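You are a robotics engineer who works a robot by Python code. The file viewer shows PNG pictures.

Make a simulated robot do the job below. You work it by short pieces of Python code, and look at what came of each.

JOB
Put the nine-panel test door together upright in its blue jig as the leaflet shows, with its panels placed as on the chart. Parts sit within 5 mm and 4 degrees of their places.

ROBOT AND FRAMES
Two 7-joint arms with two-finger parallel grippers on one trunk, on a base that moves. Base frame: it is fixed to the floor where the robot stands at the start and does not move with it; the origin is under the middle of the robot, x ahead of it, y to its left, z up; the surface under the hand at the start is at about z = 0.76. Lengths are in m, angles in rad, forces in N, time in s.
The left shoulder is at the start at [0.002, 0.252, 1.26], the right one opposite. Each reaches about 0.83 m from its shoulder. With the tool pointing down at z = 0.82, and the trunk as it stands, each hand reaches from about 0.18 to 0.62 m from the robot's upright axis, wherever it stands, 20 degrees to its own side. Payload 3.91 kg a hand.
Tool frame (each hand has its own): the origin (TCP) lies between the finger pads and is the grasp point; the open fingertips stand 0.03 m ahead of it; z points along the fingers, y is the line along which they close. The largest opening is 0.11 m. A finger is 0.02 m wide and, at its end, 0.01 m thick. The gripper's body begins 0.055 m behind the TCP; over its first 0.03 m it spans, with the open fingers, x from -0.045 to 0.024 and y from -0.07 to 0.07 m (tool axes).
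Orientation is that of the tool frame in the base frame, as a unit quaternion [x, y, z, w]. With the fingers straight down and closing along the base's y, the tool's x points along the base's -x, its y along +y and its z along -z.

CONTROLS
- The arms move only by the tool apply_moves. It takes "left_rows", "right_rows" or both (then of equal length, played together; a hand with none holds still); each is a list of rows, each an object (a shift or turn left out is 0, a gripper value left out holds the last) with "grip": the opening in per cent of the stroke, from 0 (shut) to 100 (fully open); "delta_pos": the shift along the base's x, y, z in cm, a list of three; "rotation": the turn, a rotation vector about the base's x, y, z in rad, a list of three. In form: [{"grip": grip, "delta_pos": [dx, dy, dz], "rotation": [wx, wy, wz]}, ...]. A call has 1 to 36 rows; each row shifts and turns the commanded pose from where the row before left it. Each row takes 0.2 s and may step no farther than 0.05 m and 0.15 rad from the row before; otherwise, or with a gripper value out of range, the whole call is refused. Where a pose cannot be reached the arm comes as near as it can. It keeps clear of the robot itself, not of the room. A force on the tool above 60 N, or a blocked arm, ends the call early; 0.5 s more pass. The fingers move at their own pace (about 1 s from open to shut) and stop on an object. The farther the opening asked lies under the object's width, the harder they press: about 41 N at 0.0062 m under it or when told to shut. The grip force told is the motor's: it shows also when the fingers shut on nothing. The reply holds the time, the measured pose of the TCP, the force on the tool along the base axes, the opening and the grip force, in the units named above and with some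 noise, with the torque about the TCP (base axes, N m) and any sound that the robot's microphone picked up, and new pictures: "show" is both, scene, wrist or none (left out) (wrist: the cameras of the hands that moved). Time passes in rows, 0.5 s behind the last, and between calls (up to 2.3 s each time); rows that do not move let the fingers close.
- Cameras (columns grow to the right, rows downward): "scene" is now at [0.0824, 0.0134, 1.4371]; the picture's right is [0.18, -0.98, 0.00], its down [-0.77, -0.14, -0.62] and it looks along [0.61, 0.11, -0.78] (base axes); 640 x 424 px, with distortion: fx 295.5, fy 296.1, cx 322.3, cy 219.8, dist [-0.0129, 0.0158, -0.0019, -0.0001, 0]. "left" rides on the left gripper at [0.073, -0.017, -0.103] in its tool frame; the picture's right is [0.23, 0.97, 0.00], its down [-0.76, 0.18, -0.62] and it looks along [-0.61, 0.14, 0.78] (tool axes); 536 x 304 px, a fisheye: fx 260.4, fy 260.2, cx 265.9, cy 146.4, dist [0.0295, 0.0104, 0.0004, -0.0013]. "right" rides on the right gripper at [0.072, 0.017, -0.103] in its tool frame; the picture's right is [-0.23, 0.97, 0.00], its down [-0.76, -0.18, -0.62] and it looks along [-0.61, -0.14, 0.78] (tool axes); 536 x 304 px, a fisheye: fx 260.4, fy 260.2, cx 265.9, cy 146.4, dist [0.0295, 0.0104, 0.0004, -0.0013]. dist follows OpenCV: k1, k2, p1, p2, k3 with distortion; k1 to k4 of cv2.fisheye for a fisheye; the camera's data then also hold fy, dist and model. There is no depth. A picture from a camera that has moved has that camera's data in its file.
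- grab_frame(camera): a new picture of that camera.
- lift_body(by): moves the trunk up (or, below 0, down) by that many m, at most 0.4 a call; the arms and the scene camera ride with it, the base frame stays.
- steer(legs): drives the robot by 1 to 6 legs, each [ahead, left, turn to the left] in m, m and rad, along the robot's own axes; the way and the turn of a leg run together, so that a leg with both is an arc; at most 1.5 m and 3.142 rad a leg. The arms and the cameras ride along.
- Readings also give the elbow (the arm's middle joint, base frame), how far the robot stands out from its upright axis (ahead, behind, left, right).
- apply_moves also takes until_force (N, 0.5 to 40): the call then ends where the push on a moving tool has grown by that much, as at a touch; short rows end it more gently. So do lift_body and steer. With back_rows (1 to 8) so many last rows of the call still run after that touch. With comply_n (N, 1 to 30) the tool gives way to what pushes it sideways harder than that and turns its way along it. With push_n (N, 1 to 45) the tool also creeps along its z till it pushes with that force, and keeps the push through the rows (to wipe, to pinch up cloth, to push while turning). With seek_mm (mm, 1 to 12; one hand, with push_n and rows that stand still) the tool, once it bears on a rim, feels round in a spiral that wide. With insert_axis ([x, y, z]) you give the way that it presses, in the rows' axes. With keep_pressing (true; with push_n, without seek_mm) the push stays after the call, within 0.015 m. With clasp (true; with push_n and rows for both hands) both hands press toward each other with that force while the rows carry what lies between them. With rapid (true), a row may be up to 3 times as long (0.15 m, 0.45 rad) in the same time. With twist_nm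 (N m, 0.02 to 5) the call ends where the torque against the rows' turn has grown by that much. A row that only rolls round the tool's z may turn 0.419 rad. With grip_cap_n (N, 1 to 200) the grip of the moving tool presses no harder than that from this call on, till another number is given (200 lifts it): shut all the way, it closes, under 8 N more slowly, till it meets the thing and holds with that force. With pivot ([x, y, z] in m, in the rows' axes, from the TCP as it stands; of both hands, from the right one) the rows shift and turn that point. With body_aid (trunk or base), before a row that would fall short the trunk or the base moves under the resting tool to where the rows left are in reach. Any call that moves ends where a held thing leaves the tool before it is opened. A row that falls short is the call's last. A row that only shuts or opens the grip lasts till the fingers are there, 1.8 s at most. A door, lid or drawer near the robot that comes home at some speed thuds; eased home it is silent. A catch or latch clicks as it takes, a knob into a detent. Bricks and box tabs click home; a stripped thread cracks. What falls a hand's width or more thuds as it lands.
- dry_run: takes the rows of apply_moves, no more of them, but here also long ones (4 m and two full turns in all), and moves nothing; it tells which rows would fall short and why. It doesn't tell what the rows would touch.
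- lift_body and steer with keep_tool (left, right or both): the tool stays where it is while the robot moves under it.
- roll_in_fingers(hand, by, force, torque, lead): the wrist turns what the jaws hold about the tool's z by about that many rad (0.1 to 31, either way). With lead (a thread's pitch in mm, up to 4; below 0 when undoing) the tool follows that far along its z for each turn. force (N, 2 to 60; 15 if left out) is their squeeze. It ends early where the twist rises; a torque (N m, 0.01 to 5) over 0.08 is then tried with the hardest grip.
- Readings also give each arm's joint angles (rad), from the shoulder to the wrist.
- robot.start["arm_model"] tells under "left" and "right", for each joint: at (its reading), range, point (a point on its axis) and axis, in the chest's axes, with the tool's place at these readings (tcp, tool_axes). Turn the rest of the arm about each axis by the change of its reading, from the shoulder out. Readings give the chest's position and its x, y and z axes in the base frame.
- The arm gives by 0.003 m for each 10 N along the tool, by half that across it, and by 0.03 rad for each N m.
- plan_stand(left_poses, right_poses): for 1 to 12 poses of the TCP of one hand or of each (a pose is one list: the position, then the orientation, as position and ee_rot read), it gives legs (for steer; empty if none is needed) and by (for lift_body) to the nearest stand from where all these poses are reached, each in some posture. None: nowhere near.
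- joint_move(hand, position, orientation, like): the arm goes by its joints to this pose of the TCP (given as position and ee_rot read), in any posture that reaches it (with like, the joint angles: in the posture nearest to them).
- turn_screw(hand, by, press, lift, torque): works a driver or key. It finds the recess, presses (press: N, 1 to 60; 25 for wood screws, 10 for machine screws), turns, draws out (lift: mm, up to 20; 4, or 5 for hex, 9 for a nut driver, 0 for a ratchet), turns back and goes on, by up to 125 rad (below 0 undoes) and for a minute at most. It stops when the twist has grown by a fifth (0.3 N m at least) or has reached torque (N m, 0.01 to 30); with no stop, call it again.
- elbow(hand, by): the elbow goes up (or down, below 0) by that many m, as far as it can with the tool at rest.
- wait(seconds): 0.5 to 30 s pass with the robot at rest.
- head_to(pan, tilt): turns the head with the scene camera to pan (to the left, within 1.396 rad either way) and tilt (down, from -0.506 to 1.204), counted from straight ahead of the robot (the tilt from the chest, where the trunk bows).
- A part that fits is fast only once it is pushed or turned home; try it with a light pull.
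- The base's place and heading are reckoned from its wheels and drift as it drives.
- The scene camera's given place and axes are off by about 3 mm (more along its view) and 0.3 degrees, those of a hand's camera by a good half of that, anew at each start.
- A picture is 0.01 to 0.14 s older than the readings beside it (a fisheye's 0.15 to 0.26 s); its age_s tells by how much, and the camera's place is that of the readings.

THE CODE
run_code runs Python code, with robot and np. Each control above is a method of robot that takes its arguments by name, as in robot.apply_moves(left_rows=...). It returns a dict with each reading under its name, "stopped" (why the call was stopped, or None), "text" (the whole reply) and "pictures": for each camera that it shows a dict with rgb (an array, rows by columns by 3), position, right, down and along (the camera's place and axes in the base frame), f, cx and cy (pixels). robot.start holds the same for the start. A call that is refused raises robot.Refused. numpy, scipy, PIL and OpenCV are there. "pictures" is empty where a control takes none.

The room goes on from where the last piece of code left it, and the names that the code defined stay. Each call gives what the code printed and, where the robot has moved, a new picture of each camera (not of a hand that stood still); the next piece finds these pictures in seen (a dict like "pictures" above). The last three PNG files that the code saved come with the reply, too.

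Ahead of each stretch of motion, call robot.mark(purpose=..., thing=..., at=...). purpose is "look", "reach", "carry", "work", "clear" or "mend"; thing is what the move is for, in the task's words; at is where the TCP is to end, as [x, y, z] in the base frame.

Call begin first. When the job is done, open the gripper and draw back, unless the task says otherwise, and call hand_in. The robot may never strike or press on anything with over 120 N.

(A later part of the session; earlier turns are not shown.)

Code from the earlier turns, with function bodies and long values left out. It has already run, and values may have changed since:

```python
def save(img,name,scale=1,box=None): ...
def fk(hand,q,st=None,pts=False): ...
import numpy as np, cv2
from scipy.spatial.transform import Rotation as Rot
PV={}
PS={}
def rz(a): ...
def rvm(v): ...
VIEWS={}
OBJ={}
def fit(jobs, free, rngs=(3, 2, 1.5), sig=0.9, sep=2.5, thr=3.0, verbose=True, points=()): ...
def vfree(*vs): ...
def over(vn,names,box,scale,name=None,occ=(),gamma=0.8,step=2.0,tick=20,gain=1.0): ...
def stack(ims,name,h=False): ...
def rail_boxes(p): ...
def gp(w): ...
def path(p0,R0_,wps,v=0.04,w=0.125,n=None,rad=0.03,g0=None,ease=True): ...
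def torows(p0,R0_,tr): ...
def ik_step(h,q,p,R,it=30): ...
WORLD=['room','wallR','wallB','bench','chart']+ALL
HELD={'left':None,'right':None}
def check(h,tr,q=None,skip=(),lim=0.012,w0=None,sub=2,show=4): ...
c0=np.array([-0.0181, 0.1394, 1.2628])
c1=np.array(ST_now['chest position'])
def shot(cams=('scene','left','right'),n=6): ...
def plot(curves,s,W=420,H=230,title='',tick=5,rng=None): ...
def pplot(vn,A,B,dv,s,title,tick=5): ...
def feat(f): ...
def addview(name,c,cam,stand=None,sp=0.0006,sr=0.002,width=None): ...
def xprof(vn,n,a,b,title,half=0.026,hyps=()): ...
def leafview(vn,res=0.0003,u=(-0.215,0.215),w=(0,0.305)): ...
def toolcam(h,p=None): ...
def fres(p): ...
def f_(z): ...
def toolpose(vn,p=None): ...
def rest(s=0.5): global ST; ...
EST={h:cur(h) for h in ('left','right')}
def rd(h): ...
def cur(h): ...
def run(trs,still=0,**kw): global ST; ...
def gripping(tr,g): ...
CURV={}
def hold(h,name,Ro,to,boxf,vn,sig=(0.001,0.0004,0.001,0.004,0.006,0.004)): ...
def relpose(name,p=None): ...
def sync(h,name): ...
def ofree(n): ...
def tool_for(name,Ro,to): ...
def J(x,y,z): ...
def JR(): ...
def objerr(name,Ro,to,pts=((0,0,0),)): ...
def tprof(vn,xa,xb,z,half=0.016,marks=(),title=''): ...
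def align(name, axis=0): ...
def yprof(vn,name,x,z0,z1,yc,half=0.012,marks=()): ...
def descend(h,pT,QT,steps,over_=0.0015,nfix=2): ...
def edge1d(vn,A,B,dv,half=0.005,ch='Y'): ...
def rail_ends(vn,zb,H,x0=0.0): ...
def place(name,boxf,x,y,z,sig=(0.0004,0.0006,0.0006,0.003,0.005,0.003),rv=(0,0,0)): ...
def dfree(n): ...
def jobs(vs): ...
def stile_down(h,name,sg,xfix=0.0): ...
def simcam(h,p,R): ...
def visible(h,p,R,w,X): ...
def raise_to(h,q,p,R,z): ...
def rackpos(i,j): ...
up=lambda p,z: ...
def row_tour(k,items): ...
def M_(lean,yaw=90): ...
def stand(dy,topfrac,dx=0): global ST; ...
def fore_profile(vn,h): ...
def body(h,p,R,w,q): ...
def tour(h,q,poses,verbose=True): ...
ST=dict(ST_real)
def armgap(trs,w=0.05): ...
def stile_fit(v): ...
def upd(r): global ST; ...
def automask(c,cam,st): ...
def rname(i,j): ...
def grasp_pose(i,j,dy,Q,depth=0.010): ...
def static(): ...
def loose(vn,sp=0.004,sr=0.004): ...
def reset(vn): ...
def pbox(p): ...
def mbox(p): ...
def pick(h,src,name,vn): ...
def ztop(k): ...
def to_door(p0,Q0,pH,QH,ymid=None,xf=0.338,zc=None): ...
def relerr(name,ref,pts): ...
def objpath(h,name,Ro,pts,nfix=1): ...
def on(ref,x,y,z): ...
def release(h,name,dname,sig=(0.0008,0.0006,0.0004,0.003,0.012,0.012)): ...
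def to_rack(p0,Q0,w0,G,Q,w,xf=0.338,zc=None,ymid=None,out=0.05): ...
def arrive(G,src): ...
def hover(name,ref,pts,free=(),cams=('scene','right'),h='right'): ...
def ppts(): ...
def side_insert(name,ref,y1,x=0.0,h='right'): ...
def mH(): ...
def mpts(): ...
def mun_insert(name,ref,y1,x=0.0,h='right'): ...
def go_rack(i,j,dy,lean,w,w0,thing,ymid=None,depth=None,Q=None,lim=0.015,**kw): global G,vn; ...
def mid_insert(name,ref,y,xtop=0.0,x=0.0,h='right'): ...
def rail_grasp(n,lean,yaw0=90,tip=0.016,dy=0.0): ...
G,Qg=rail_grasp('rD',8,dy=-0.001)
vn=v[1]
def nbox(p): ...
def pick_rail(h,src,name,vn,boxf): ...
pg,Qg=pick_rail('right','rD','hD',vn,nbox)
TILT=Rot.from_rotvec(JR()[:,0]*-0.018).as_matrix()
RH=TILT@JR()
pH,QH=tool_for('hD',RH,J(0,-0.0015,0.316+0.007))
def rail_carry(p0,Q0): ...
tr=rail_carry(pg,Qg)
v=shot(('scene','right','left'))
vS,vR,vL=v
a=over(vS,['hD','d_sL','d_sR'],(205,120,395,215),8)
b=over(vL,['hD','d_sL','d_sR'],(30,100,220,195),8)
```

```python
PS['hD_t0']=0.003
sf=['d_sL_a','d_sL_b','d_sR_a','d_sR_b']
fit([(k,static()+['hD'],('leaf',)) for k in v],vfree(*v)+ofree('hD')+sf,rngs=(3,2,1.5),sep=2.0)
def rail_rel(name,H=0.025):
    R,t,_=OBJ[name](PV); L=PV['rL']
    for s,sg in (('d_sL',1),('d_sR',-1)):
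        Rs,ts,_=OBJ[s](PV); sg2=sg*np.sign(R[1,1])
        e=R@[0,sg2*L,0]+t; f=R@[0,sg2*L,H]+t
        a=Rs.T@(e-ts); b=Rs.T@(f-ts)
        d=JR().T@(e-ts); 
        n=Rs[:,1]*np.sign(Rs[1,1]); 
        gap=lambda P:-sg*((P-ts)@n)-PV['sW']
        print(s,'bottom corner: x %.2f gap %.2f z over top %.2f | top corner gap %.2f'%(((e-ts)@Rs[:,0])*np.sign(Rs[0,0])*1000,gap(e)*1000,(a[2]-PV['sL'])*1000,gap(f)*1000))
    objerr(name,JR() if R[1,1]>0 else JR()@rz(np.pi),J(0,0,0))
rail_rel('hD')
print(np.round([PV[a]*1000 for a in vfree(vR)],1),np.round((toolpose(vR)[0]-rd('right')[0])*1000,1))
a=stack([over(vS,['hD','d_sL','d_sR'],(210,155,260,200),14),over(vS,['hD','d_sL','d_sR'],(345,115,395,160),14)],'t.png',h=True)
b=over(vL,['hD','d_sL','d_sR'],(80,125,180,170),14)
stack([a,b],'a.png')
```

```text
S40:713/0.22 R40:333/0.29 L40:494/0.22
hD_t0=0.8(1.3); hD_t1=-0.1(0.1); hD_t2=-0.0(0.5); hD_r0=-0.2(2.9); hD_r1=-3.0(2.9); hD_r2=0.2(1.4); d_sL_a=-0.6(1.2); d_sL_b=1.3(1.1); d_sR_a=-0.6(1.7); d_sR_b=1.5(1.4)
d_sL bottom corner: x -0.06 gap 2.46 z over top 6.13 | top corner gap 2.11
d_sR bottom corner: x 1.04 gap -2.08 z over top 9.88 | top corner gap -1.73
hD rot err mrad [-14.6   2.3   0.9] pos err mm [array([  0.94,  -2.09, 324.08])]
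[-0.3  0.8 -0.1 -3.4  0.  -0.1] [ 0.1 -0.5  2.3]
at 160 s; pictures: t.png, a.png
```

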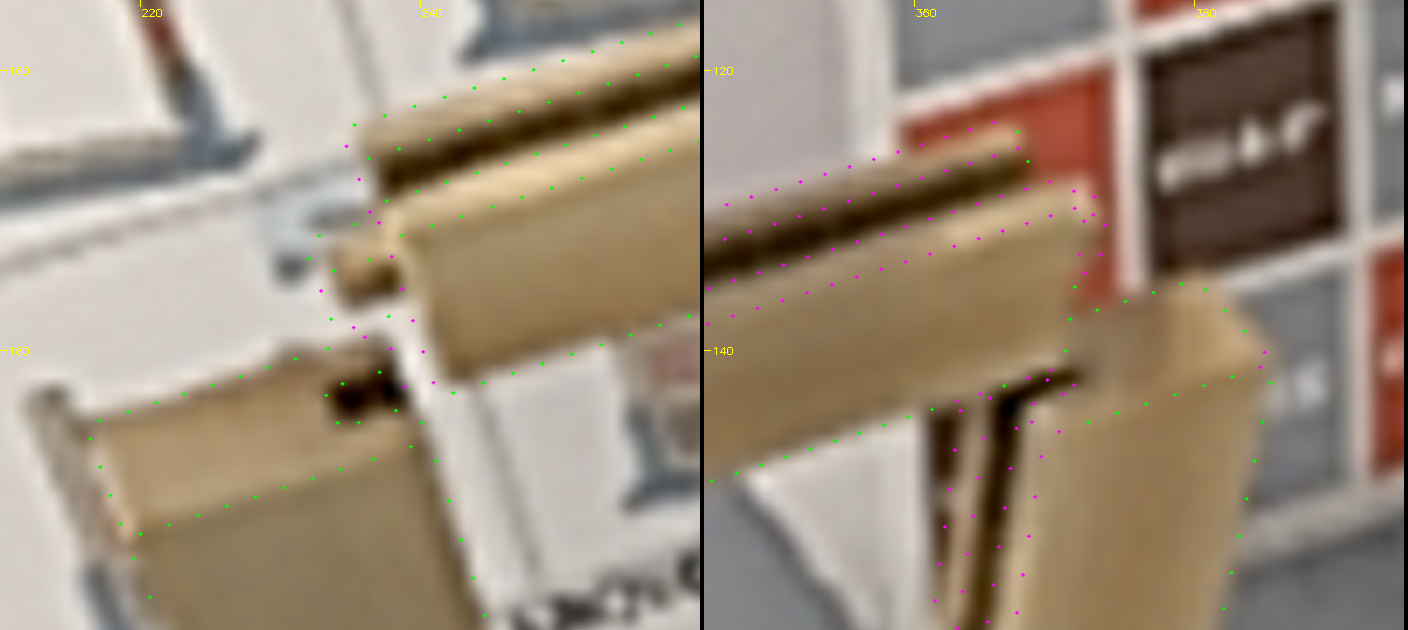

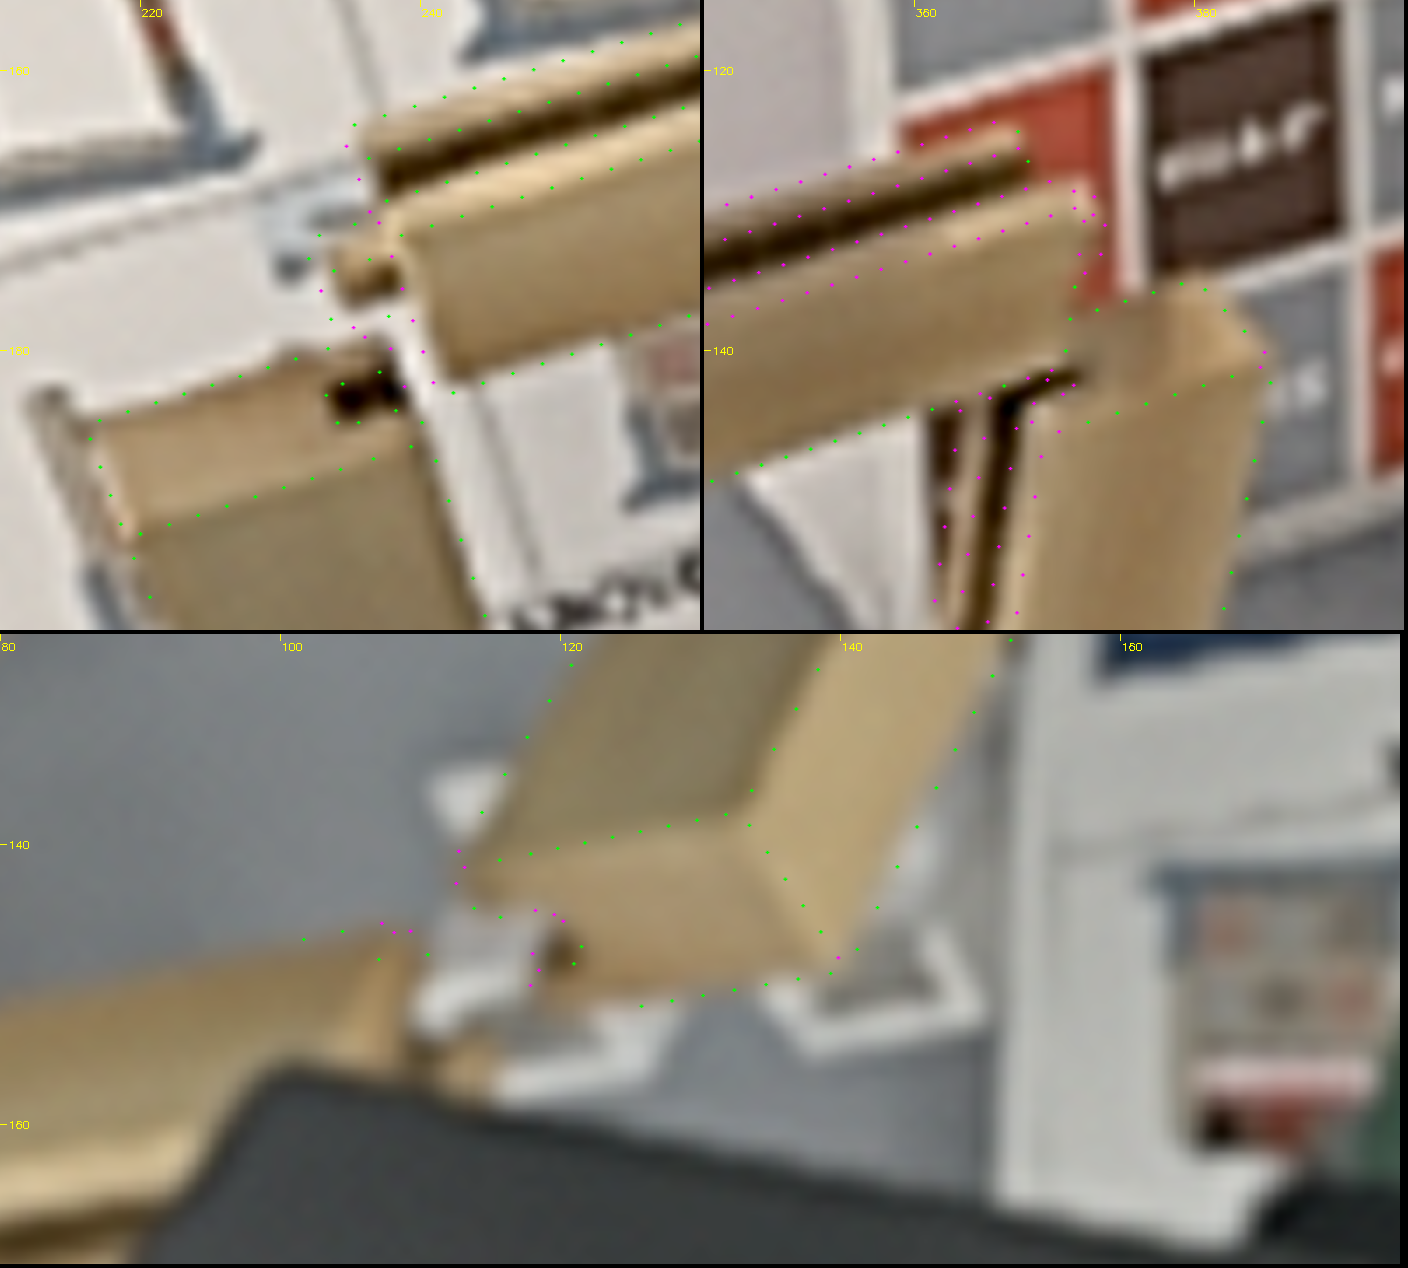

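```python
PV['hD_t0']+=0.0009; sync('right','hD'); rail_rel('hD')
EST['right']=toolpose(vR)
def posepath(h,name,pts):
    """pts: list of (world origin position, world rotation matrix, rows)"""
    p0,Q0=cur(h); Rr,pr=relpose(name); a=p0+Q0.apply(pr); A=Q0; tr=[]
    for b,Rb,n in pts:
        B=Rot.from_matrix(Rb@Rr.T); dr=(B*A.inv()).as_rotvec()
        for s in np.arange(1,n+1)/n:
            Q=Rot.from_rotvec(dr*s)*A; tr.append((a+s*(b-a)-Q.apply(pr),Q,None))
        a=np.array(b); A=B
    return tr
def stile_at(z):
    out=[]
    for s in ('d_sL','d_sR'):
        R,t,_=OBJ[s](PV); out.append(JR().T@(t+R[:,2]*z-J(0,0,0)))
    return out
def rail_pose(z,y=0.0,tilt=0.0,flip=False):
    L,R_=stile_at(z); c=(L+R_)/2; yaw=-(L[0]-R_[0])/(L[1]-R_[1])
    Ro=JR()@rz(yaw)@rvm([-tilt,0,0]); 
    return J(c[0],c[1]+y,z),(Ro@rz(np.pi) if flip else Ro)
print(np.round(np.array(stile_at(0.316))*1000,2))
S=0.316
pts=[(*rail_pose(S+0.004,-0.0022,0.03),2),(*rail_pose(S+0.0005,-0.0015,0.03),2),(*rail_pose(S,0.0013,0.03),2),(*rail_pose(S-0.001,0.0013,0.025),1),(*rail_pose(S-0.0045,0.0011,0.0),3),(*rail_pose(S-0.007,0.0002,0.0),1),(*rail_pose(S-0.013,0.0,0.0),3),(*rail_pose(S-0.030,0.0,0.0),4)]
tr=posepath('right','hD',pts)
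run({'right':tr},until_force=3.5)
rest(0.5)
def rail_look(name,h='right',free=sf):
    v=shot(('scene','right','left')); vh=[k for k in v if VIEWS[k]['cam']==h][0]; CURV[h]=vh
    for k in v: fit([(k,static(),('leaf',name))],vfree(k),rngs=(4,3),sep=3,verbose=False)
    fit([(k,static()+[name],('leaf',)) for k in v],vfree(*v)+ofree(name)+list(free),rngs=(2,1.5),sep=2.0)
    print(np.round([PV[a]*1000 for a in vfree(vh)],1),np.round((toolpose(vh)[0]-rd(h)[0])*1000,1)); rail_rel(name); EST[h]=toolpose(vh); sync(h,name); return v
for k in ofree('hD'): pass
v=rail_look('hD'); vS,vR,vL=v
a=over(vS,['hD','d_sL','d_sR'],(205,120,395,215),8)
b=over(vL,['hD','d_sL','d_sR'],(30,100,220,195),8)
stack([a,b],'a.png')
```

```text
d_sL bottom corner: x -0.06 gap 3.35 z over top 6.27 | top corner gap 3.00
d_sR bottom corner: x 1.04 gap -2.97 z over top 10.02 | top corner gap -2.62
hD rot err mrad [-14.6   2.3   0.9] pos err mm [array([  0.94,  -2.98, 324.22])]
[[   0.74  140.35  316.15]
 [   0.02 -140.01  316.  ]]
t 163.5 stopped: None {}
right p [0.443  0.168  1.0919] dp mm [-2.1 -0.1 -1.4] dr mrad [-2.5 -3.2  3.8] F [0.6, 0.2, -0.5] T [0.0, 0.0, 0.01] w 0.0191 41.1 q [1.798, 0.62, -1.656, 1.78, 1.595, -1.66, -0.401] elb [0.293, -0.074, 1.2923]
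['S41', 'R41', 'L41']
S41:650/0.20 R41:348/0.29 L41:482/0.21
hD_t0=1.3(1.3); hD_t1=-0.1(0.1); hD_t2=0.3(0.5); hD_r0=0.3(2.9); hD_r1=-3.1(3.2); hD_r2=0.1(1.4); d_sL_a=0.2(1.2); d_sL_b=1.4(1.1); d_sR_a=-0.2(1.7); d_sR_b=1.7(1.4)
[ 0.2  0.3 -0.1 -1.6  0.7  0.3] [1.6 0.  1.3]
d_sL bottom corner: x -1.10 gap -0.26 z over top -30.89 | top corner gap -0.34
d_sR bottom corner: x -0.01 gap 0.51 z over top -29.96 | top corner gap 0.58
hD rot err mrad [-3.2 -2.6  1. ] pos err mm [array([ -0.13,   0.37, 285.65])]
at 164 s; pictures: scene, right, a.png
```

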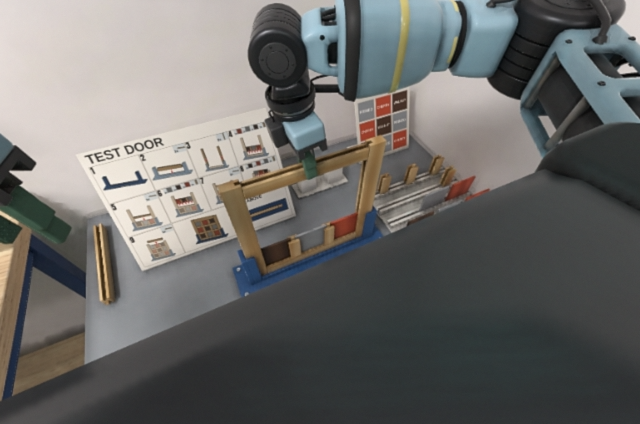

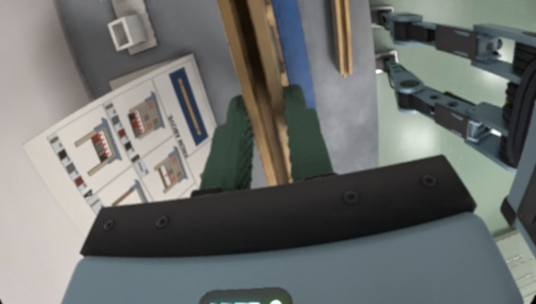

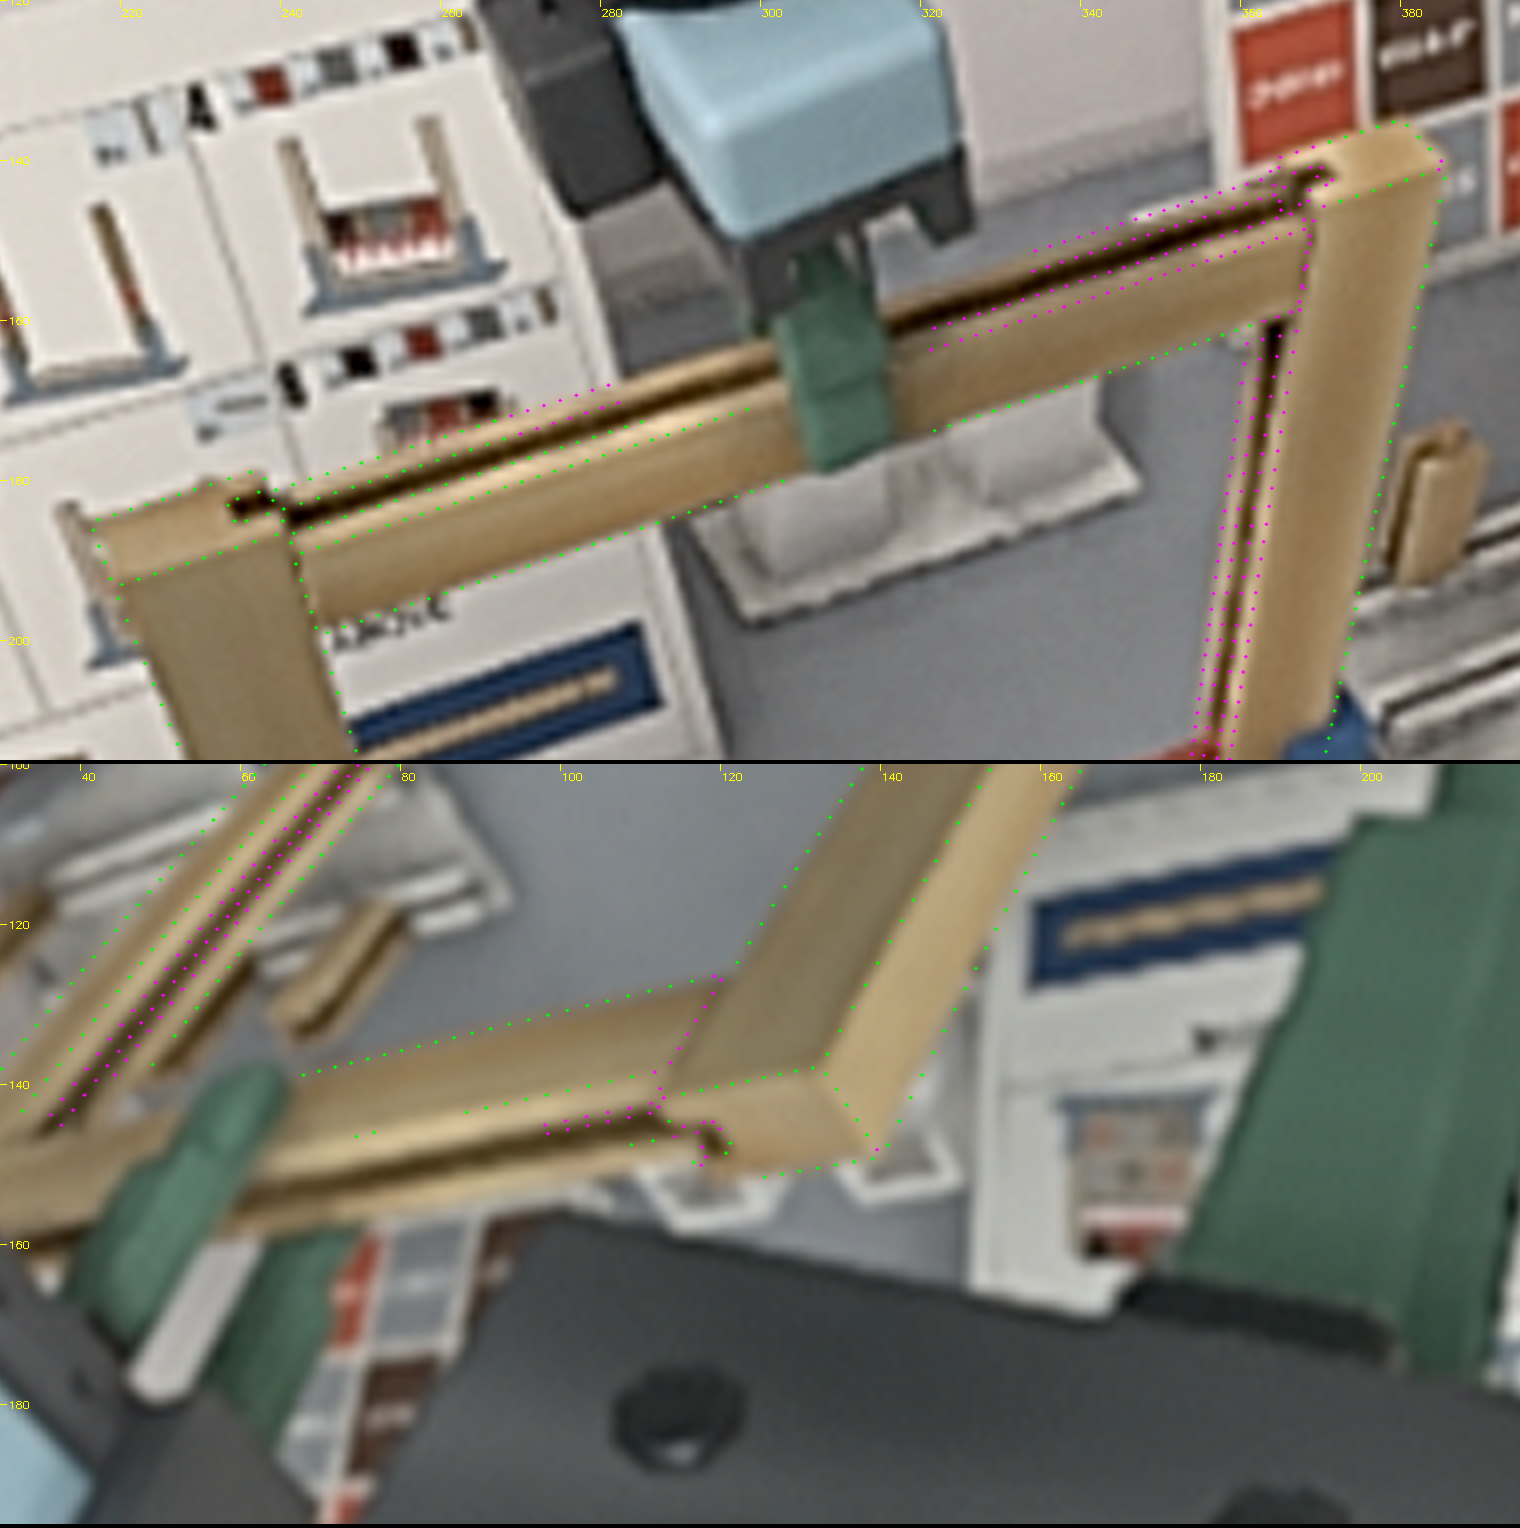

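```python
pts=[(*rail_pose(0.28,0.0,0.0),1),(*rail_pose(0.125,0.0,0.0),16),(*rail_pose(0.112,0.0,0.0),3)]
tr=posepath('right','hD',pts)
_=check('right',tr,lim=0.03,w0=0.02,show=5)
```

```text
4 tcp [0.445 0.168 1.049] q [ 1.73  0.62 -1.69  1.77  1.53 -1.6  -0.4 ] elb [ 0.296 -0.074  1.269] err 0.0000
9 tcp [0.445 0.168 1.   ] q [ 1.65  0.6  -1.74  1.75  1.46 -1.52 -0.39] elb [ 0.298 -0.071  1.245] err 0.0000
14 tcp [0.445 0.168 0.952] q [ 1.58  0.58 -1.78  1.71  1.38 -1.44 -0.39] elb [ 0.299 -0.065  1.221] err 0.0000
19 tcp [0.445 0.168 0.92 ] q [ 1.53  0.57 -1.81  1.66  1.34 -1.39 -0.4 ] elb [ 0.299 -0.06   1.205] err 0.0000
right 20 rows; near: {'held-d_sR': '0@0', 'held-d_sL': '-0@0', 'held-d_p00': '4@19', 'held-d_p02': '5@19', 'held-d_m01': '3@19', 'held-d_m00': '3@19', 'held-d_p01': '4@19', 'held-jig': '16@19', 'finger-d_p01': '14@19', 'fore-d_sR': '27@19', 'finger-d_m01': '29@19'} maxerr 0.0000
at 164 s; pictures: none, as the robot has not moved
```

```python
pts=[(*rail_pose(0.28,0.0,0.0),1),(*rail_pose(0.125,0.0,0.0),16),(*rail_pose(0.112,0.0,0.0),3),(*rail_pose(0.104,0.0,0.0),4),(*rail_pose(0.0965,0.0,0.0),5)]
tr=posepath('right','hD',pts)
run({'right':tr},until_force=5)
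rest(0.5); print(ST['right_mean force'],ST['right_wrist_torque'])
v=rail_look('hD'); vS,vR,vL=v
row0=['d_p00','d_p01','d_p02','d_m00','d_m01','d_r0','d_sL','d_sR']
a=over(vS,['hD']+row0,(225,190,395,290),8)
b=over(vL,['hD']+row0,(50,40,220,130),8)
stack([a,b],'a.png')
```

```text
t 173.3 stopped: stopped in row 28 (right hand): the force on the tool changed by as much as was asked; the commanded pose now lies on the row's line, as far along as the tool got {'stopped in row 28 (right hand)': "the force on the tool changed by as much as was asked; the commanded pose now lies on the row's line, as far along as the tool got"}
right p [0.4444 0.1681 0.9087] dp mm [-0.4  0.6  4.5] dr mrad [-2.3  4.7  0.6] F [-1.3, -0.2, -0.4] T [-0.06, 0.04, 0.16] w 0.0191 40.6 q [1.522, 0.553, -1.831, 1.642, 1.342, -1.368, -0.403] elb [0.3022, -0.053, 1.2025]
[-1.62, 0.47, -0.94] [-0.03, 0.03, 0.15]
['S42', 'R42', 'L42']
S42:517/0.21 R42:596/0.26 L42:385/0.20
hD_t0=0.5(2.7); hD_t1=-0.1(0.1); hD_t2=-0.2(0.5); hD_r0=-0.6(2.8); hD_r1=-2.4(4.1); hD_r2=0.7(1.4); d_sL_a=-1.0(1.2); d_sL_b=3.4(1.2); d_sR_a=-0.3(2.0); d_sR_b=0.1(1.9)
[-0.2  0.2  1.4 -2.4  1.6  0.6] [0.  1.2 0. ]
d_sL bottom corner: x 0.32 gap -0.91 z over top -213.58 | top corner gap -0.91
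d_sR bottom corner: x 0.59 gap 1.35 z over top -213.18 | top corner gap 1.37
hD rot err mrad [-0.9  4.9 -4.1] pos err mm [array([  0.62,   1.19, 102.7 ])]
at 174 s; pictures: scene, right, a.png
```

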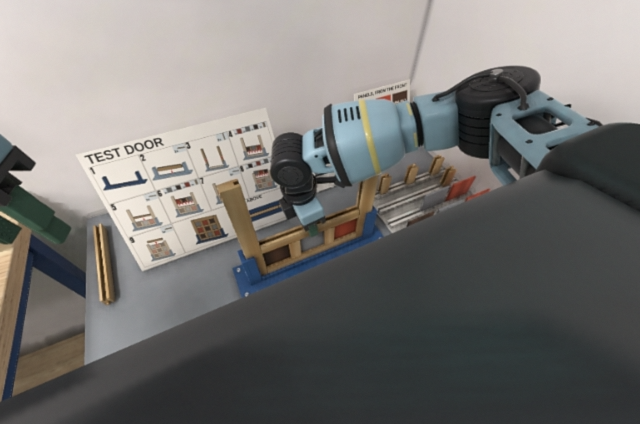

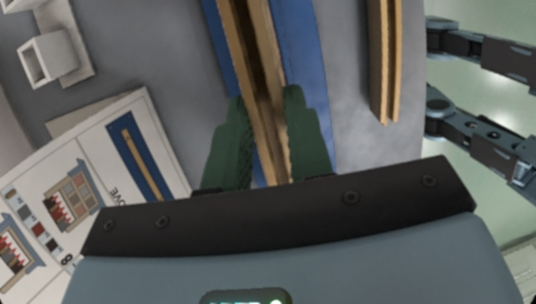

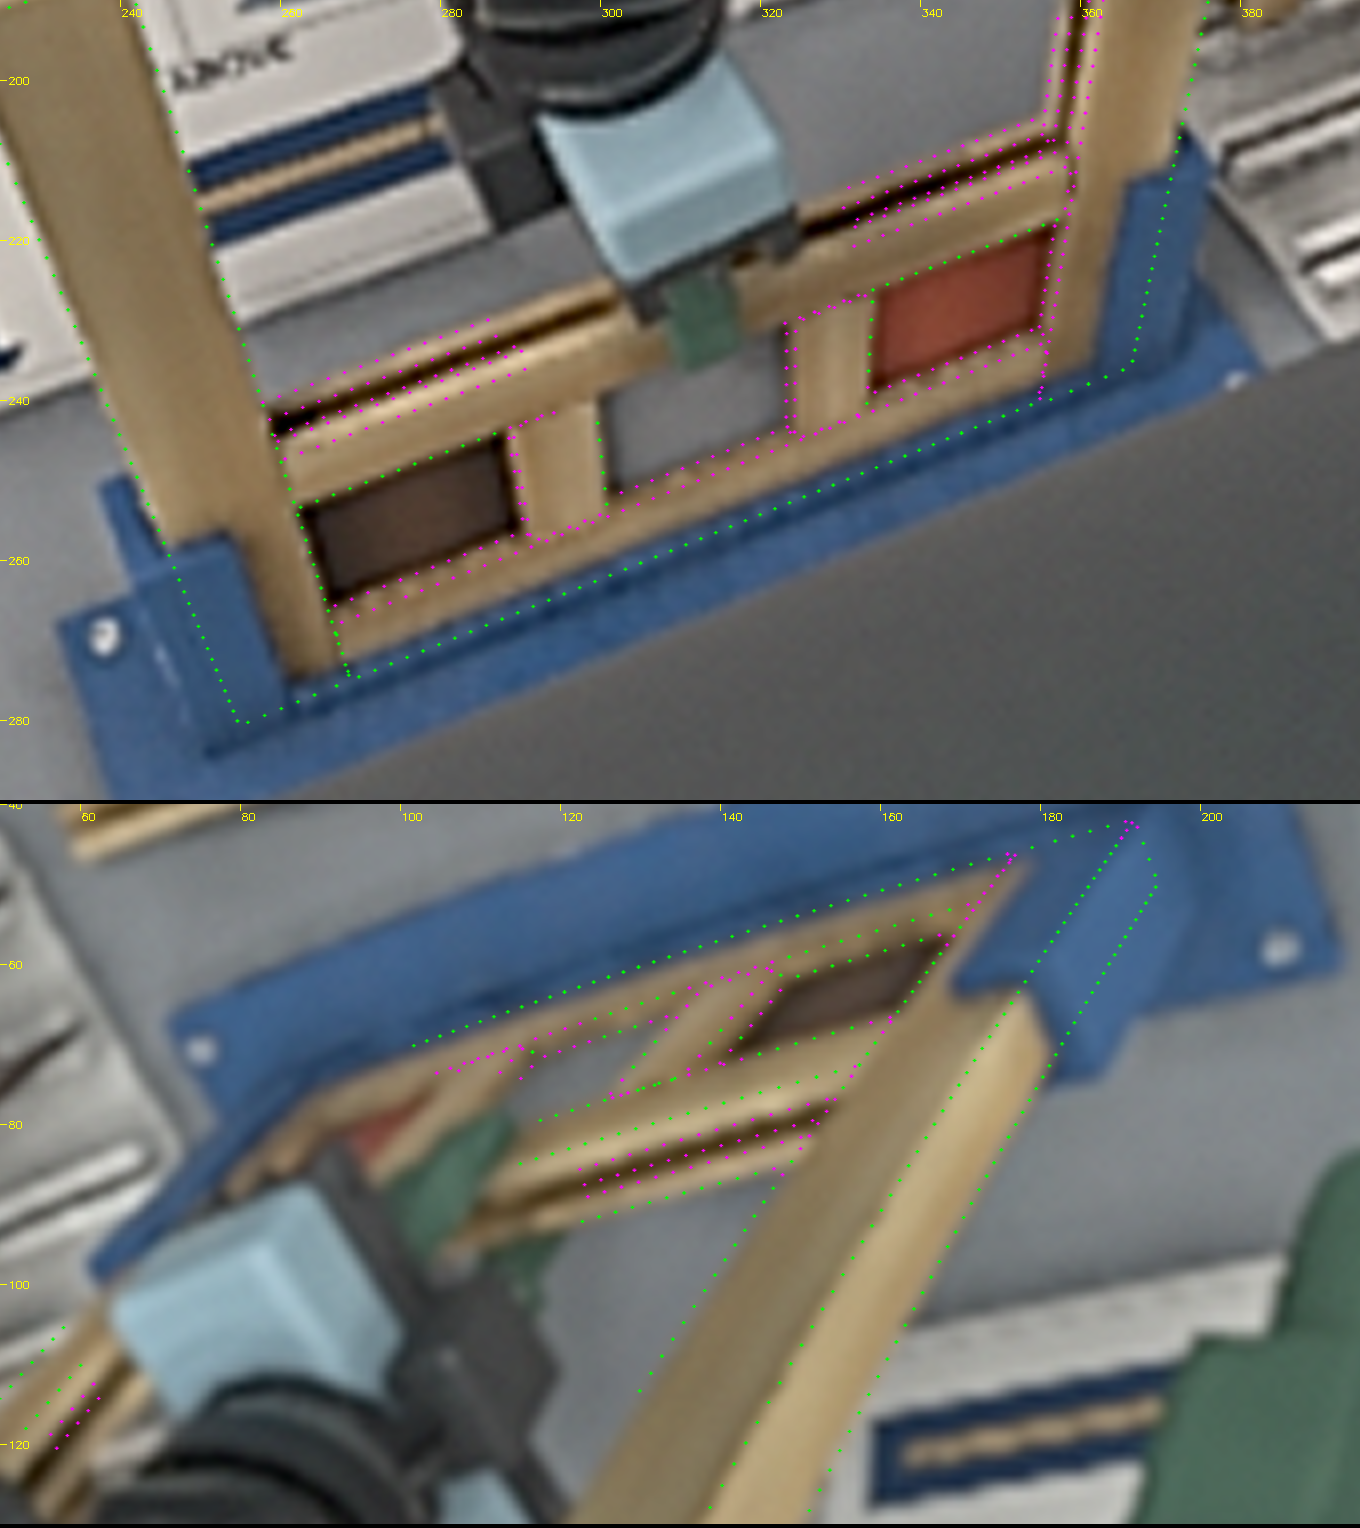

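```python
ST_now=dict(ST); ST_real=dict(ST)
print(c0,c1,ST['chest position'])
HELD_=dict(HELD); HELD['right']=None
def rowP(k,items):
    P=[]
    for nm,(i,j),dy,lean,yd,yaw in items:
        g=rackpos(i,j)+[0,dy*(1 if yaw>0 else -1),0.01]; d=J(0,yd+dy,0.036+0.0897*k+(0.081 if i<3 else 0.075)); Q=M_(lean); Qr=M_(lean,yaw)
        mid=np.array([0.33,0.0,1.0+0.05*k]); Qm=M_(lean,(yaw+90)/2)
        P+=[(mid,Qm,''),(up(g,0.96),Qr,''),(g,Qr,f'{nm}@rack'),(up(g,0.98),Qr,''),(mid,Qm,''),(up(d,d[2]+0.06),Q,''),(d,Q,f'{nm}@door'),(up(d,d[2]+0.06),Q,'')]
    return P
items=[('L',(1,2),-0.027,-6,0.0896,-90),('R',(1,1),0.027,22,-0.0896,90),('mR',(3,2),0,22,-0.0448,90),('mL',(4,0),0,0,0.0448,90),('M',(0,0),0.015,8,0,90)]
p0,Q0=cur('right')
for tf in (1,0.5,0):
  for ez in (None,1.25):
    stand(ST_now['chest position'][1]-c0[1],tf,ST_now['chest position'][0]-c0[0])
    q,_e=ik_step('right',np.array(ST_now['right_joint angles']),np.array([0.33,0.1,1.05]),Q0,200)
    if ez: q=raise_to('right',q,np.array([0.33,0.1,1.05]),Q0,ez)
    print('trunk',tf,'elbow',np.round(fk('right',q,pts=True)[2][3],3))
    q=tour('right',q,[(np.array([0.33,0.1,1.05]),Q0)]+rowP(1,items))
ST=dict(ST_now); HELD.update(HELD_)
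```

```text
[-0.0181  0.1394  1.2628] [0.04   0.1378 1.1617] [-0.0149, 0.3435, 1.2621]
trunk 1 elbow [ 0.224 -0.161  1.274]
L@rack:66flR J3-1.9 J4 1.2 | L@door:34wsL J3-1.7 J4 1.7 | R@rack:78wsR J3-2.1 J4 1.6 | R@door:49fsR J3-1.9 J4 1.7 | mR@rack:81wlR J3-2.0 J4 0.6 | mR@door:56fsR J3-1.9 J4 1.7 | mL@rack:49fsR J3-1.8 J4 0.7 | mL@door:38wsL J3-1.9 J4 1.7 | M@rack:82wsR J3-2.2 J4 1.9 | M@door:51wsL J3-1.9 J4 1.7
trunk 1 elbow [ 0.224 -0.161  1.274]
L@rack:66flR J3-1.9 J4 1.2 | L@door:34wsL J3-1.7 J4 1.7 | R@rack:78wsR J3-2.1 J4 1.6 | R@door:49fsR J3-1.9 J4 1.7 | mR@rack:81wlR J3-2.0 J4 0.6 | mR@door:56fsR J3-1.9 J4 1.7 | mL@rack:49fsR J3-1.8 J4 0.7 | mL@door:38wsL J3-1.9 J4 1.7 | M@rack:82wsR J3-2.2 J4 1.9 | M@door:51wsL J3-1.9 J4 1.7
trunk 0.5 elbow [ 0.233 -0.158  1.308]
L@rack:61flR J3-2.4 J4 1.5 | L@door:34wsL J3-2.0 J4 1.9 | R@rack:78wsR J3-2.5 J4 1.8 | R@door:58fsR J3-2.2 J4 1.9 | mR@rack:81wlR J3-2.4 J4 1.0 | mR@door:64wsL J3-2.2 J4 1.9 | mL@rack:61fsR J3-2.2 J4 1.1 | mL@door:38wsL J3-2.2 J4 1.9 | M@rack:75flR J3-2.5 J4 2.1 | M@door:51wsL J3-2.2 J4 1.9
trunk 0.5 elbow [ 0.233 -0.158  1.308]
L@rack:61flR J3-2.4 J4 1.5 | L@door:34wsL J3-2.0 J4 1.9 | R@rack:78wsR J3-2.5 J4 1.8 | R@door:58fsR J3-2.2 J4 1.9 | mR@rack:81wlR J3-2.4 J4 1.0 | mR@door:64wsL J3-2.2 J4 1.9 | mL@rack:61fsR J3-2.2 J4 1.1 | mL@door:38wsL J3-2.2 J4 1.9 | M@rack:75flR J3-2.5 J4 2.1 | M@door:51wsL J3-2.2 J4 1.9
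trunk 0 elbow [ 0.303 -0.055  1.335]
L@rack:58flR J3-2.5 J4 1.6 | L@door:34wsL J3-2.0 J4 2.0 | R@rack:69flR J3-2.5 J4 2.0 | R@door:49fsR J3-2.2 J4 2.0 | mR@rack:81wlR J3-2.4 J4 1.3 | mR@door:57fsR J3-2.2 J4 2.0 | mL@rack:70fsR J3-2.2 J4 1.3 | mL@door:38wsL J3-2.1 J4 2.0 | M@rack:63flR J3-2.5 J4 2.3 | M@door:51wsL J3-2.1 J4 2.0
trunk 0 elbow [ 0.303 -0.055  1.335]
L@rack:58flR J3-2.5 J4 1.6 | L@door:34wsL J3-2.0 J4 2.0 | R@rack:69flR J3-2.5 J4 2.0 | R@door:49fsR J3-2.2 J4 2.0 | mR@rack:81wlR J3-2.4 J4 1.3 | mR@door:57fsR J3-2.2 J4 2.0 | mL@rack:70fsR J3-2.2 J4 1.3 | mL@door:38wsL J3-2.1 J4 2.0 | M@rack:63flR J3-2.5 J4 2.3 | M@door:51wsL J3-2.1 J4 2.0
at 174 s; pictures: none, as the robot has not moved
```

```python
release('right','hD','d_r1',sig=(0.0005,0.0004,0.001,0.002,0.005,0.002))
PV['d_r1_x']=0.0003; PV['d_r1_y']=0.0; PV['d_r1_z']=0.1011; PV['d_r1_h']=-0.002
Q=M_(-6,-90); G=grasp_pose(1,2,0.027,Q); print(G)
p0,Q0=cur('right'); w0=0.036
wps=[(p0+[0,0,0.035]-0.012*Q0.apply([0,0,1]),Q0,gp(w0)),(np.array([0.345,0.15,0.99]),M_(6,65),gp(0.03)),(np.array([0.32,-0.03,1.0]),M_(0,-5),gp(0.022)),(G+[-0.005,0.02,0.095],M_(-5,-82),gp(0.022)),(G+[0,0,0.05],Q,gp(0.022)),(G,Q,gp(0.022))]
tr=[(p0,Q0,gp(w0))]+path(p0,Q0,wps,g0=gp(w0),rad=[0.02,0.06,0.08,0.04,0.02],v=0.038,w=0.14)
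_=check('right',tr,lim=0.03,w0=w0,show=3)
rows=torows(p0,Q0,tr); print(max(np.linalg.norm(r['rotation']) for r in rows),max(np.linalg.norm(r['delta_pos']) for r in rows))
print(robot.dry_run(right_rows=rows)['text'][:600])
```

```text
d_r1 [  0.6   1.2 102.7]
[ 0.3808 -0.2755  0.8559]
2 tcp [0.444 0.169 0.948] q [ 1.59  0.58 -1.8   1.71  1.39 -1.43 -0.39] elb [ 0.3   -0.064  1.222] err 0.0000
5 tcp [0.372 0.151 0.981] q [ 1.61  0.75 -1.76  2.02  1.43 -1.48  0.12] elb [ 0.271 -0.112  1.234] err 0.0000
8 tcp [0.338 0.1   0.993] q [ 1.62  0.97 -1.75  2.18  1.42 -1.47  0.46] elb [ 0.221 -0.164  1.239] err 0.0000
11 tcp [0.33  0.038 0.996] q [ 1.61  1.19 -1.74  2.22  1.42 -1.44  0.68] elb [ 0.16  -0.205  1.243] err 0.0000
14 tcp [ 0.327 -0.026  0.995] q [ 1.61  1.37 -1.73  2.18  1.42 -1.39  0.87] elb [ 0.103 -0.228  1.247] err 0.0000
17 tcp [ 0.335 -0.089  0.987] q [ 1.59  1.47 -1.73  2.07  1.41 -1.35  1.07] elb [ 0.072 -0.236  1.249] err 0.0000
20 tcp [ 0.351 -0.156  0.973] q [ 1.57  1.49 -1.74  1.88  1.42 -1.3   1.27] elb [ 0.065 -0.237  1.248] err 0.0000
23 tcp [ 0.369 -0.226  0.957] q [ 1.55  1.46 -1.76  1.63  1.45 -1.25  1.46] elb [ 0.074 -0.235  1.245] err 0.0000
26 tcp [ 0.381 -0.275  0.896] q [ 1.44  1.34 -1.81  1.34  1.51 -1.09  1.63] elb [ 0.108 -0.225  1.227] err 0.0000
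28 tcp [ 0.381 -0.275  0.856] q [ 1.36  1.28 -1.84  1.25  1.54 -0.99  1.62] elb [ 0.124 -0.218  1.212] err 0.0000
right 29 rows; near: {'fore-d_sR': '23@0', 'finger-d_m01': '25@0', 'finger-d_m00': '26@0', 'finger-d_p01': '15@0', 'finger-d_r1': '8@0', 'body-d_sR': '25@10', 'finger-p11': '19@28', 'finger-p12': '8@27', 'finger-p22': '23@28', 'finger-p21': '28@28'} maxerr 0.0000
0.13533573239109029 3.5012955425897228
every row is in reach
at 174 s; pictures: scene
```

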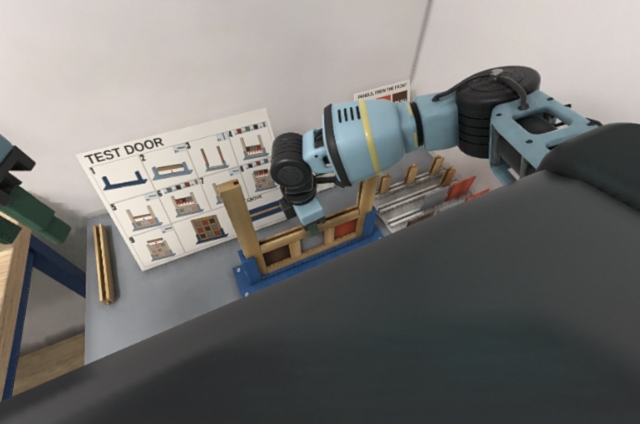

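```python
robot.mark(purpose='reach',thing='cherry panel',at=[float(a) for a in G])
run({'right':tr},still=4)
vn=arrive(G,'p12')
a=over(vn,['p12','p11','p22','rack'],(150,0,400,220),4)
vs=shot(('scene','left'))
for k in vs: fit([(k,static(),('leaf',))],vfree(k),rngs=(4,3),sep=3,verbose=False)
fit([(k,static(),('leaf',)) for k in vs],vfree(*vs)+dfree('d_r1')+sf,rngs=(2,1.5),sep=2.0)
b=over(vs[0],['d_r1','jig']+row0,(225,190,395,290),6)
stack([a,b],'a.png',h=True)
```

```text
t 181.5 stopped: None {'left_mean force': [0.05, -0.01, -0.07], 'right_mean force': [0.03, -0.03, -0.16]}
right p [ 0.3783 -0.2753  0.854 ] dp mm [-2.5  0.2 -1.9] dr mrad [-2.9 -6.4 -5.6] F [0.7, -0.5, -0.8] T [0.01, 0.0, -0.01] w 0.0222 0.0 q [1.312, 1.278, -1.787, 1.251, 1.524, -0.986, 1.623] elb [0.1213, -0.2156, 1.2097]
['R43']
R43:1011/0.21
p12_dy=0.1(0.5); p12_b=2.7(1.5)
[-0.9  2.1 -0.  -3.7 -0.5 -1.2] [-1.7 -1.2 -0.1]
['S44', 'L44']
S44:649/0.21 L44:537/0.23
d_r1_x=0.2(0.4); d_r1_y=1.2(0.4); d_r1_z=101.9(0.7); d_r1_a=-0.1(1.9); d_r1_b=-1.9(4.8); d_r1_h=-4.1(1.7); d_sL_a=1.4(1.2); d_sL_b=0.8(1.1); d_sR_a=-0.8(1.7); d_sR_b=1.6(1.3)
at 181 s; pictures: scene, right
```

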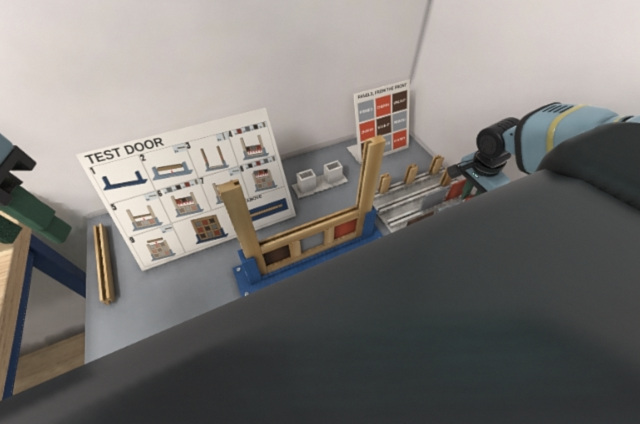

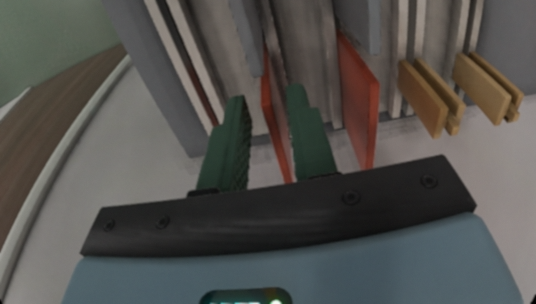

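```python
place('d_r1',nbox,0.0003,0.0,0.1015,sig=(0.0005,0.0003,0.002,0.003,0.005,0.003))
fit([(k,static(),('leaf',)) for k in vs],vfree(*vs)+dfree('d_r1')+sf,rngs=(2,1.5),sep=2.0)
a=over(vn,['p12','p11','p22','rack'],(150,0,400,220),3)
b=over(vs[0],['d_r1','jig']+row0,(225,190,395,290),6)
_=stack([a,b],'a2.png',h=True); print(_.shape)
import os; print(os.getcwd())
```

```text
S44:654/0.21 L44:534/0.25
d_r1_x=0.2(0.4); d_r1_y=-0.0(0.3); d_r1_z=101.7(0.8); d_r1_a=0.6(2.8); d_r1_b=-1.4(4.8); d_r1_h=-1.4(2.3); d_sL_a=1.3(1.2); d_sL_b=0.7(1.1); d_sR_a=-0.8(1.7); d_sR_b=1.6(1.3)
(660, 1778, 3)
/workdir/runs/start0
at 181 s; pictures: a2.png
```

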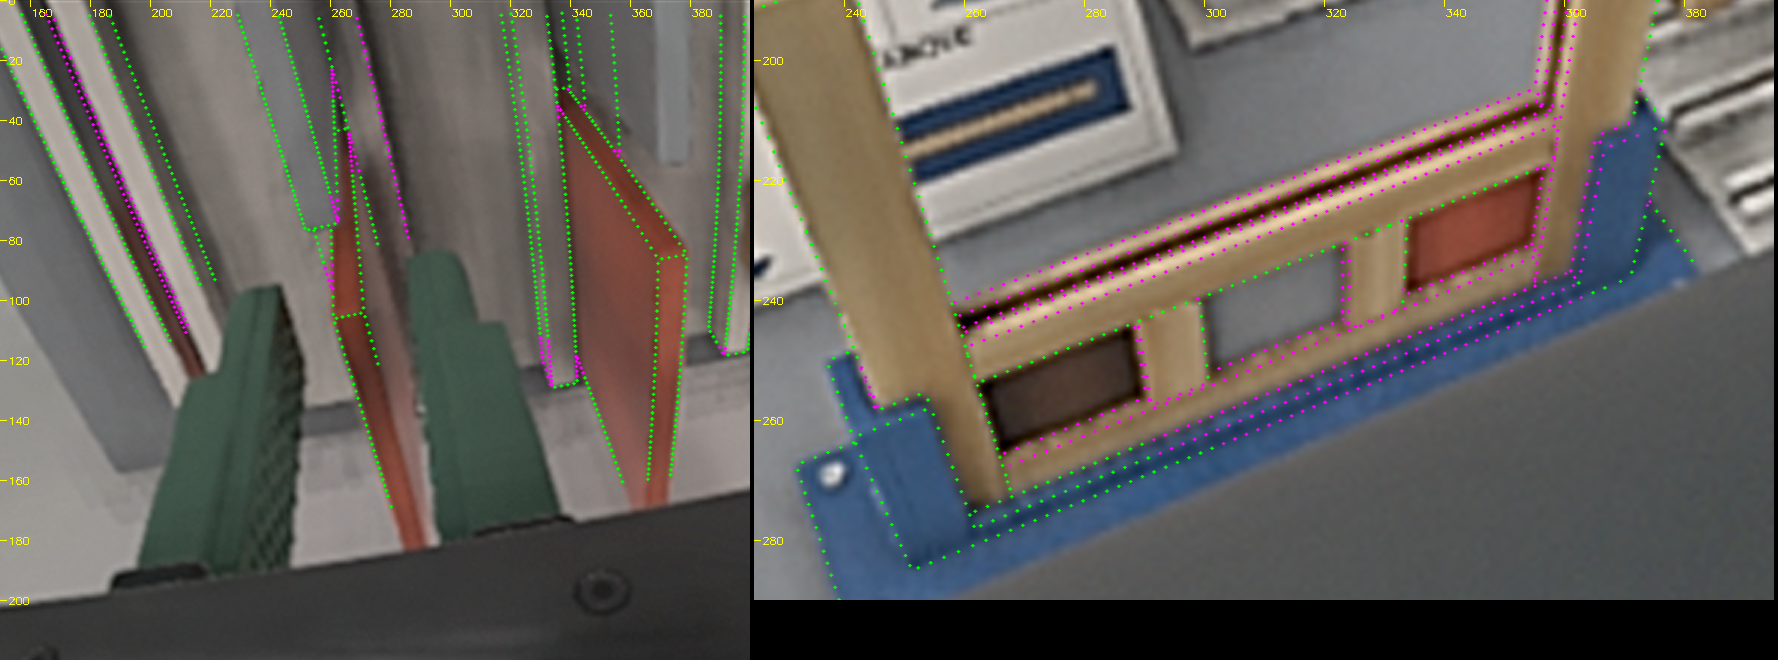

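```python
pg,Qg=pick('right','p12','h6',vn)
Rr1=OBJ['d_r1'](PV)[0]; Rr1=JR()@rz(PV['d_r1_h']); PV['d_r1_a']=0;PV['d_r1_b']=0
pH,QH=tool_for('h6',Rr1@rz(np.pi),on('d_r1',0,0.0896-0.011,0.005+PV['PH'])); print(pH,(QH*M_(-6).inv()).as_rotvec())
def carry6(p0,Q0):
    return path(p0,Q0,[(p0+[0,0,0.11],Q0),(np.array([0.345,-0.19,1.0]),M_(-6,-62)),(np.array([0.315,0.0,1.03]),M_(-6,15)),(np.array([0.35,0.175,1.045]),M_(-6,82)),(pH+[0,0,0.05],QH),(pH,QH)],rad=[0.035,0.06,0.08,0.05,0.03],v=0.038,w=0.14)
tr=carry6(pg,Qg)
_=check('right',tr,lim=0.03,w0=0.005,show=4); q=_[-1][0]
pE,QE=tool_for('h6',Rr1@rz(np.pi),on('d_r1',0,0.0896,-0.008+PV['PH']))
_=check('right',path(pH,QH,[(pE,QE)]),q=q,lim=0.03,w0=0.02,show=0)
```

```text
top in tool mm [-26.8   1.9  12.8]
[0.4455 0.2149 0.99  ] [ 0.0056 -0.0001 -0.0014]
3 tcp [ 0.378 -0.27   0.959] q [ 1.51  1.43 -1.71  1.47  1.46 -1.26  1.65] elb [ 0.083 -0.233  1.243] err 0.0000
7 tcp [ 0.348 -0.189  0.997] q [ 1.57  1.55 -1.67  1.87  1.4  -1.34  1.37] elb [ 0.044 -0.24   1.253] err 0.0000
11 tcp [ 0.331 -0.103  1.014] q [ 1.59  1.54 -1.66  2.13  1.37 -1.36  1.09] elb [ 0.046 -0.24   1.254] err 0.0000
15 tcp [ 0.322 -0.025  1.025] q [ 1.6   1.45 -1.64  2.28  1.39 -1.38  0.79] elb [ 0.078 -0.235  1.252] err 0.0000
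19 tcp [0.327 0.054 1.035] q [ 1.62  1.25 -1.63  2.32  1.42 -1.4   0.48] elb [ 0.141 -0.214  1.25 ] err 0.0000
23 tcp [0.343 0.137 1.042] q [ 1.64  0.98 -1.62  2.25  1.48 -1.41  0.12] elb [ 0.219 -0.166  1.25 ] err 0.0000
27 tcp [0.42  0.204 1.041] q [ 1.65  0.68 -1.61  1.89  1.55 -1.41 -0.31] elb [ 0.284 -0.093  1.248] err 0.0000
30 tcp [0.446 0.215 0.99 ] q [ 1.57  0.61 -1.65  1.74  1.49 -1.34 -0.42] elb [ 0.295 -0.072  1.223] err 0.0000
right 31 rows; near: {'held-room': '12@0', 'held-rack': '-0@0', 'finger-p11': '19@0', 'held-p11': '17@0', 'held-d_sL': '4@29', 'held-d_r1': '5@30', 'held-d_m00': '23@30', 'held-d_p00': '24@30', 'held-d_p01': '24@30'} maxerr 0.0000
right 3 rows; near: {'held-jig': '17@2', 'held-d_sL': '1@1', 'held-d_p00': '11@2', 'held-d_m00': '10@2', 'held-d_p01': '15@2', 'held-d_r1': '0@2', 'body-d_sL': '22@2'} maxerr 0.0000
at 181 s; pictures: none, as the robot has not moved
```

```python
r=run({'right':[(pg,Qg,gp(0.016)),(pg,Qg,0)]})
assert 0.003<ST['right_gripper_width']<0.007
robot.mark(purpose='carry',thing='cherry panel',at=[float(a) for a in pE])
run({'right':carry6(*cur('right'))},still=4)
v=hover('h6','d_r1',ppts(),free=['d_r1_x','d_r1_h','d_r1_z'])
a=over(v[1],['h6','d_r1','d_sL'],(170,0,370,200),4)
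b=over(v[0],['h6','d_r1','d_sL'],(225,170,335,270),8)
_=stack([a,b],'b1.png',h=True)
```

```text
t 182.3 stopped: None {}
right p [ 0.3808 -0.2763  0.8536] dp mm [-0.2  0.4 -2.2] dr mrad [2.8 0.4 2.2] F [0.4, -0.6, 0.6] T [0.01, 0.06, 0.02] w 0.0047 40.6 q [1.312, 1.269, -1.785, 1.241, 1.527, -0.993, 1.62] elb [0.1253, -0.2185, 1.2066]
t 189.4 stopped: None {'left_mean force': [0.18, -0.24, -0.06], 'right_mean force': [0.33, 0.46, -0.04]}
right p [0.4453 0.2169 0.9884] dp mm [-0.2  2.  -1.6] dr mrad [  4.2 -12.1  -2.4] F [0.3, -0.3, -0.4] T [0.0, 0.01, 0.04] w 0.0047 41.0 q [1.569, 0.609, -1.667, 1.749, 1.482, -1.319, -0.407] elb [0.294, -0.0731, 1.2238]
['S45', 'R45']
S45:570/0.21 R45:210/0.18
h6_t0=0.0(0.5); h6_t1=0.0(0.1); h6_t2=-0.0(0.6); h6_r0=-1.4(2.3); h6_r1=-0.3(4.5); h6_r2=-0.1(2.0); d_r1_x=0.4(0.3); d_r1_h=-1.1(2.3); d_r1_z=101.6(0.7)
[ 0.   0.3  0.5 -2.  -0.   0.1] [ 0.2 -1.3  0.3]
h6 in d_r1 rot [ -15.4   -2.7 3140.6] [array([  0.79, 118.34,  28.89]), array([ 0.71, 40.65, 28.76]), array([ -0.03,  79.36, 108.32])]
at 189 s; pictures: scene, right, b1.png
```

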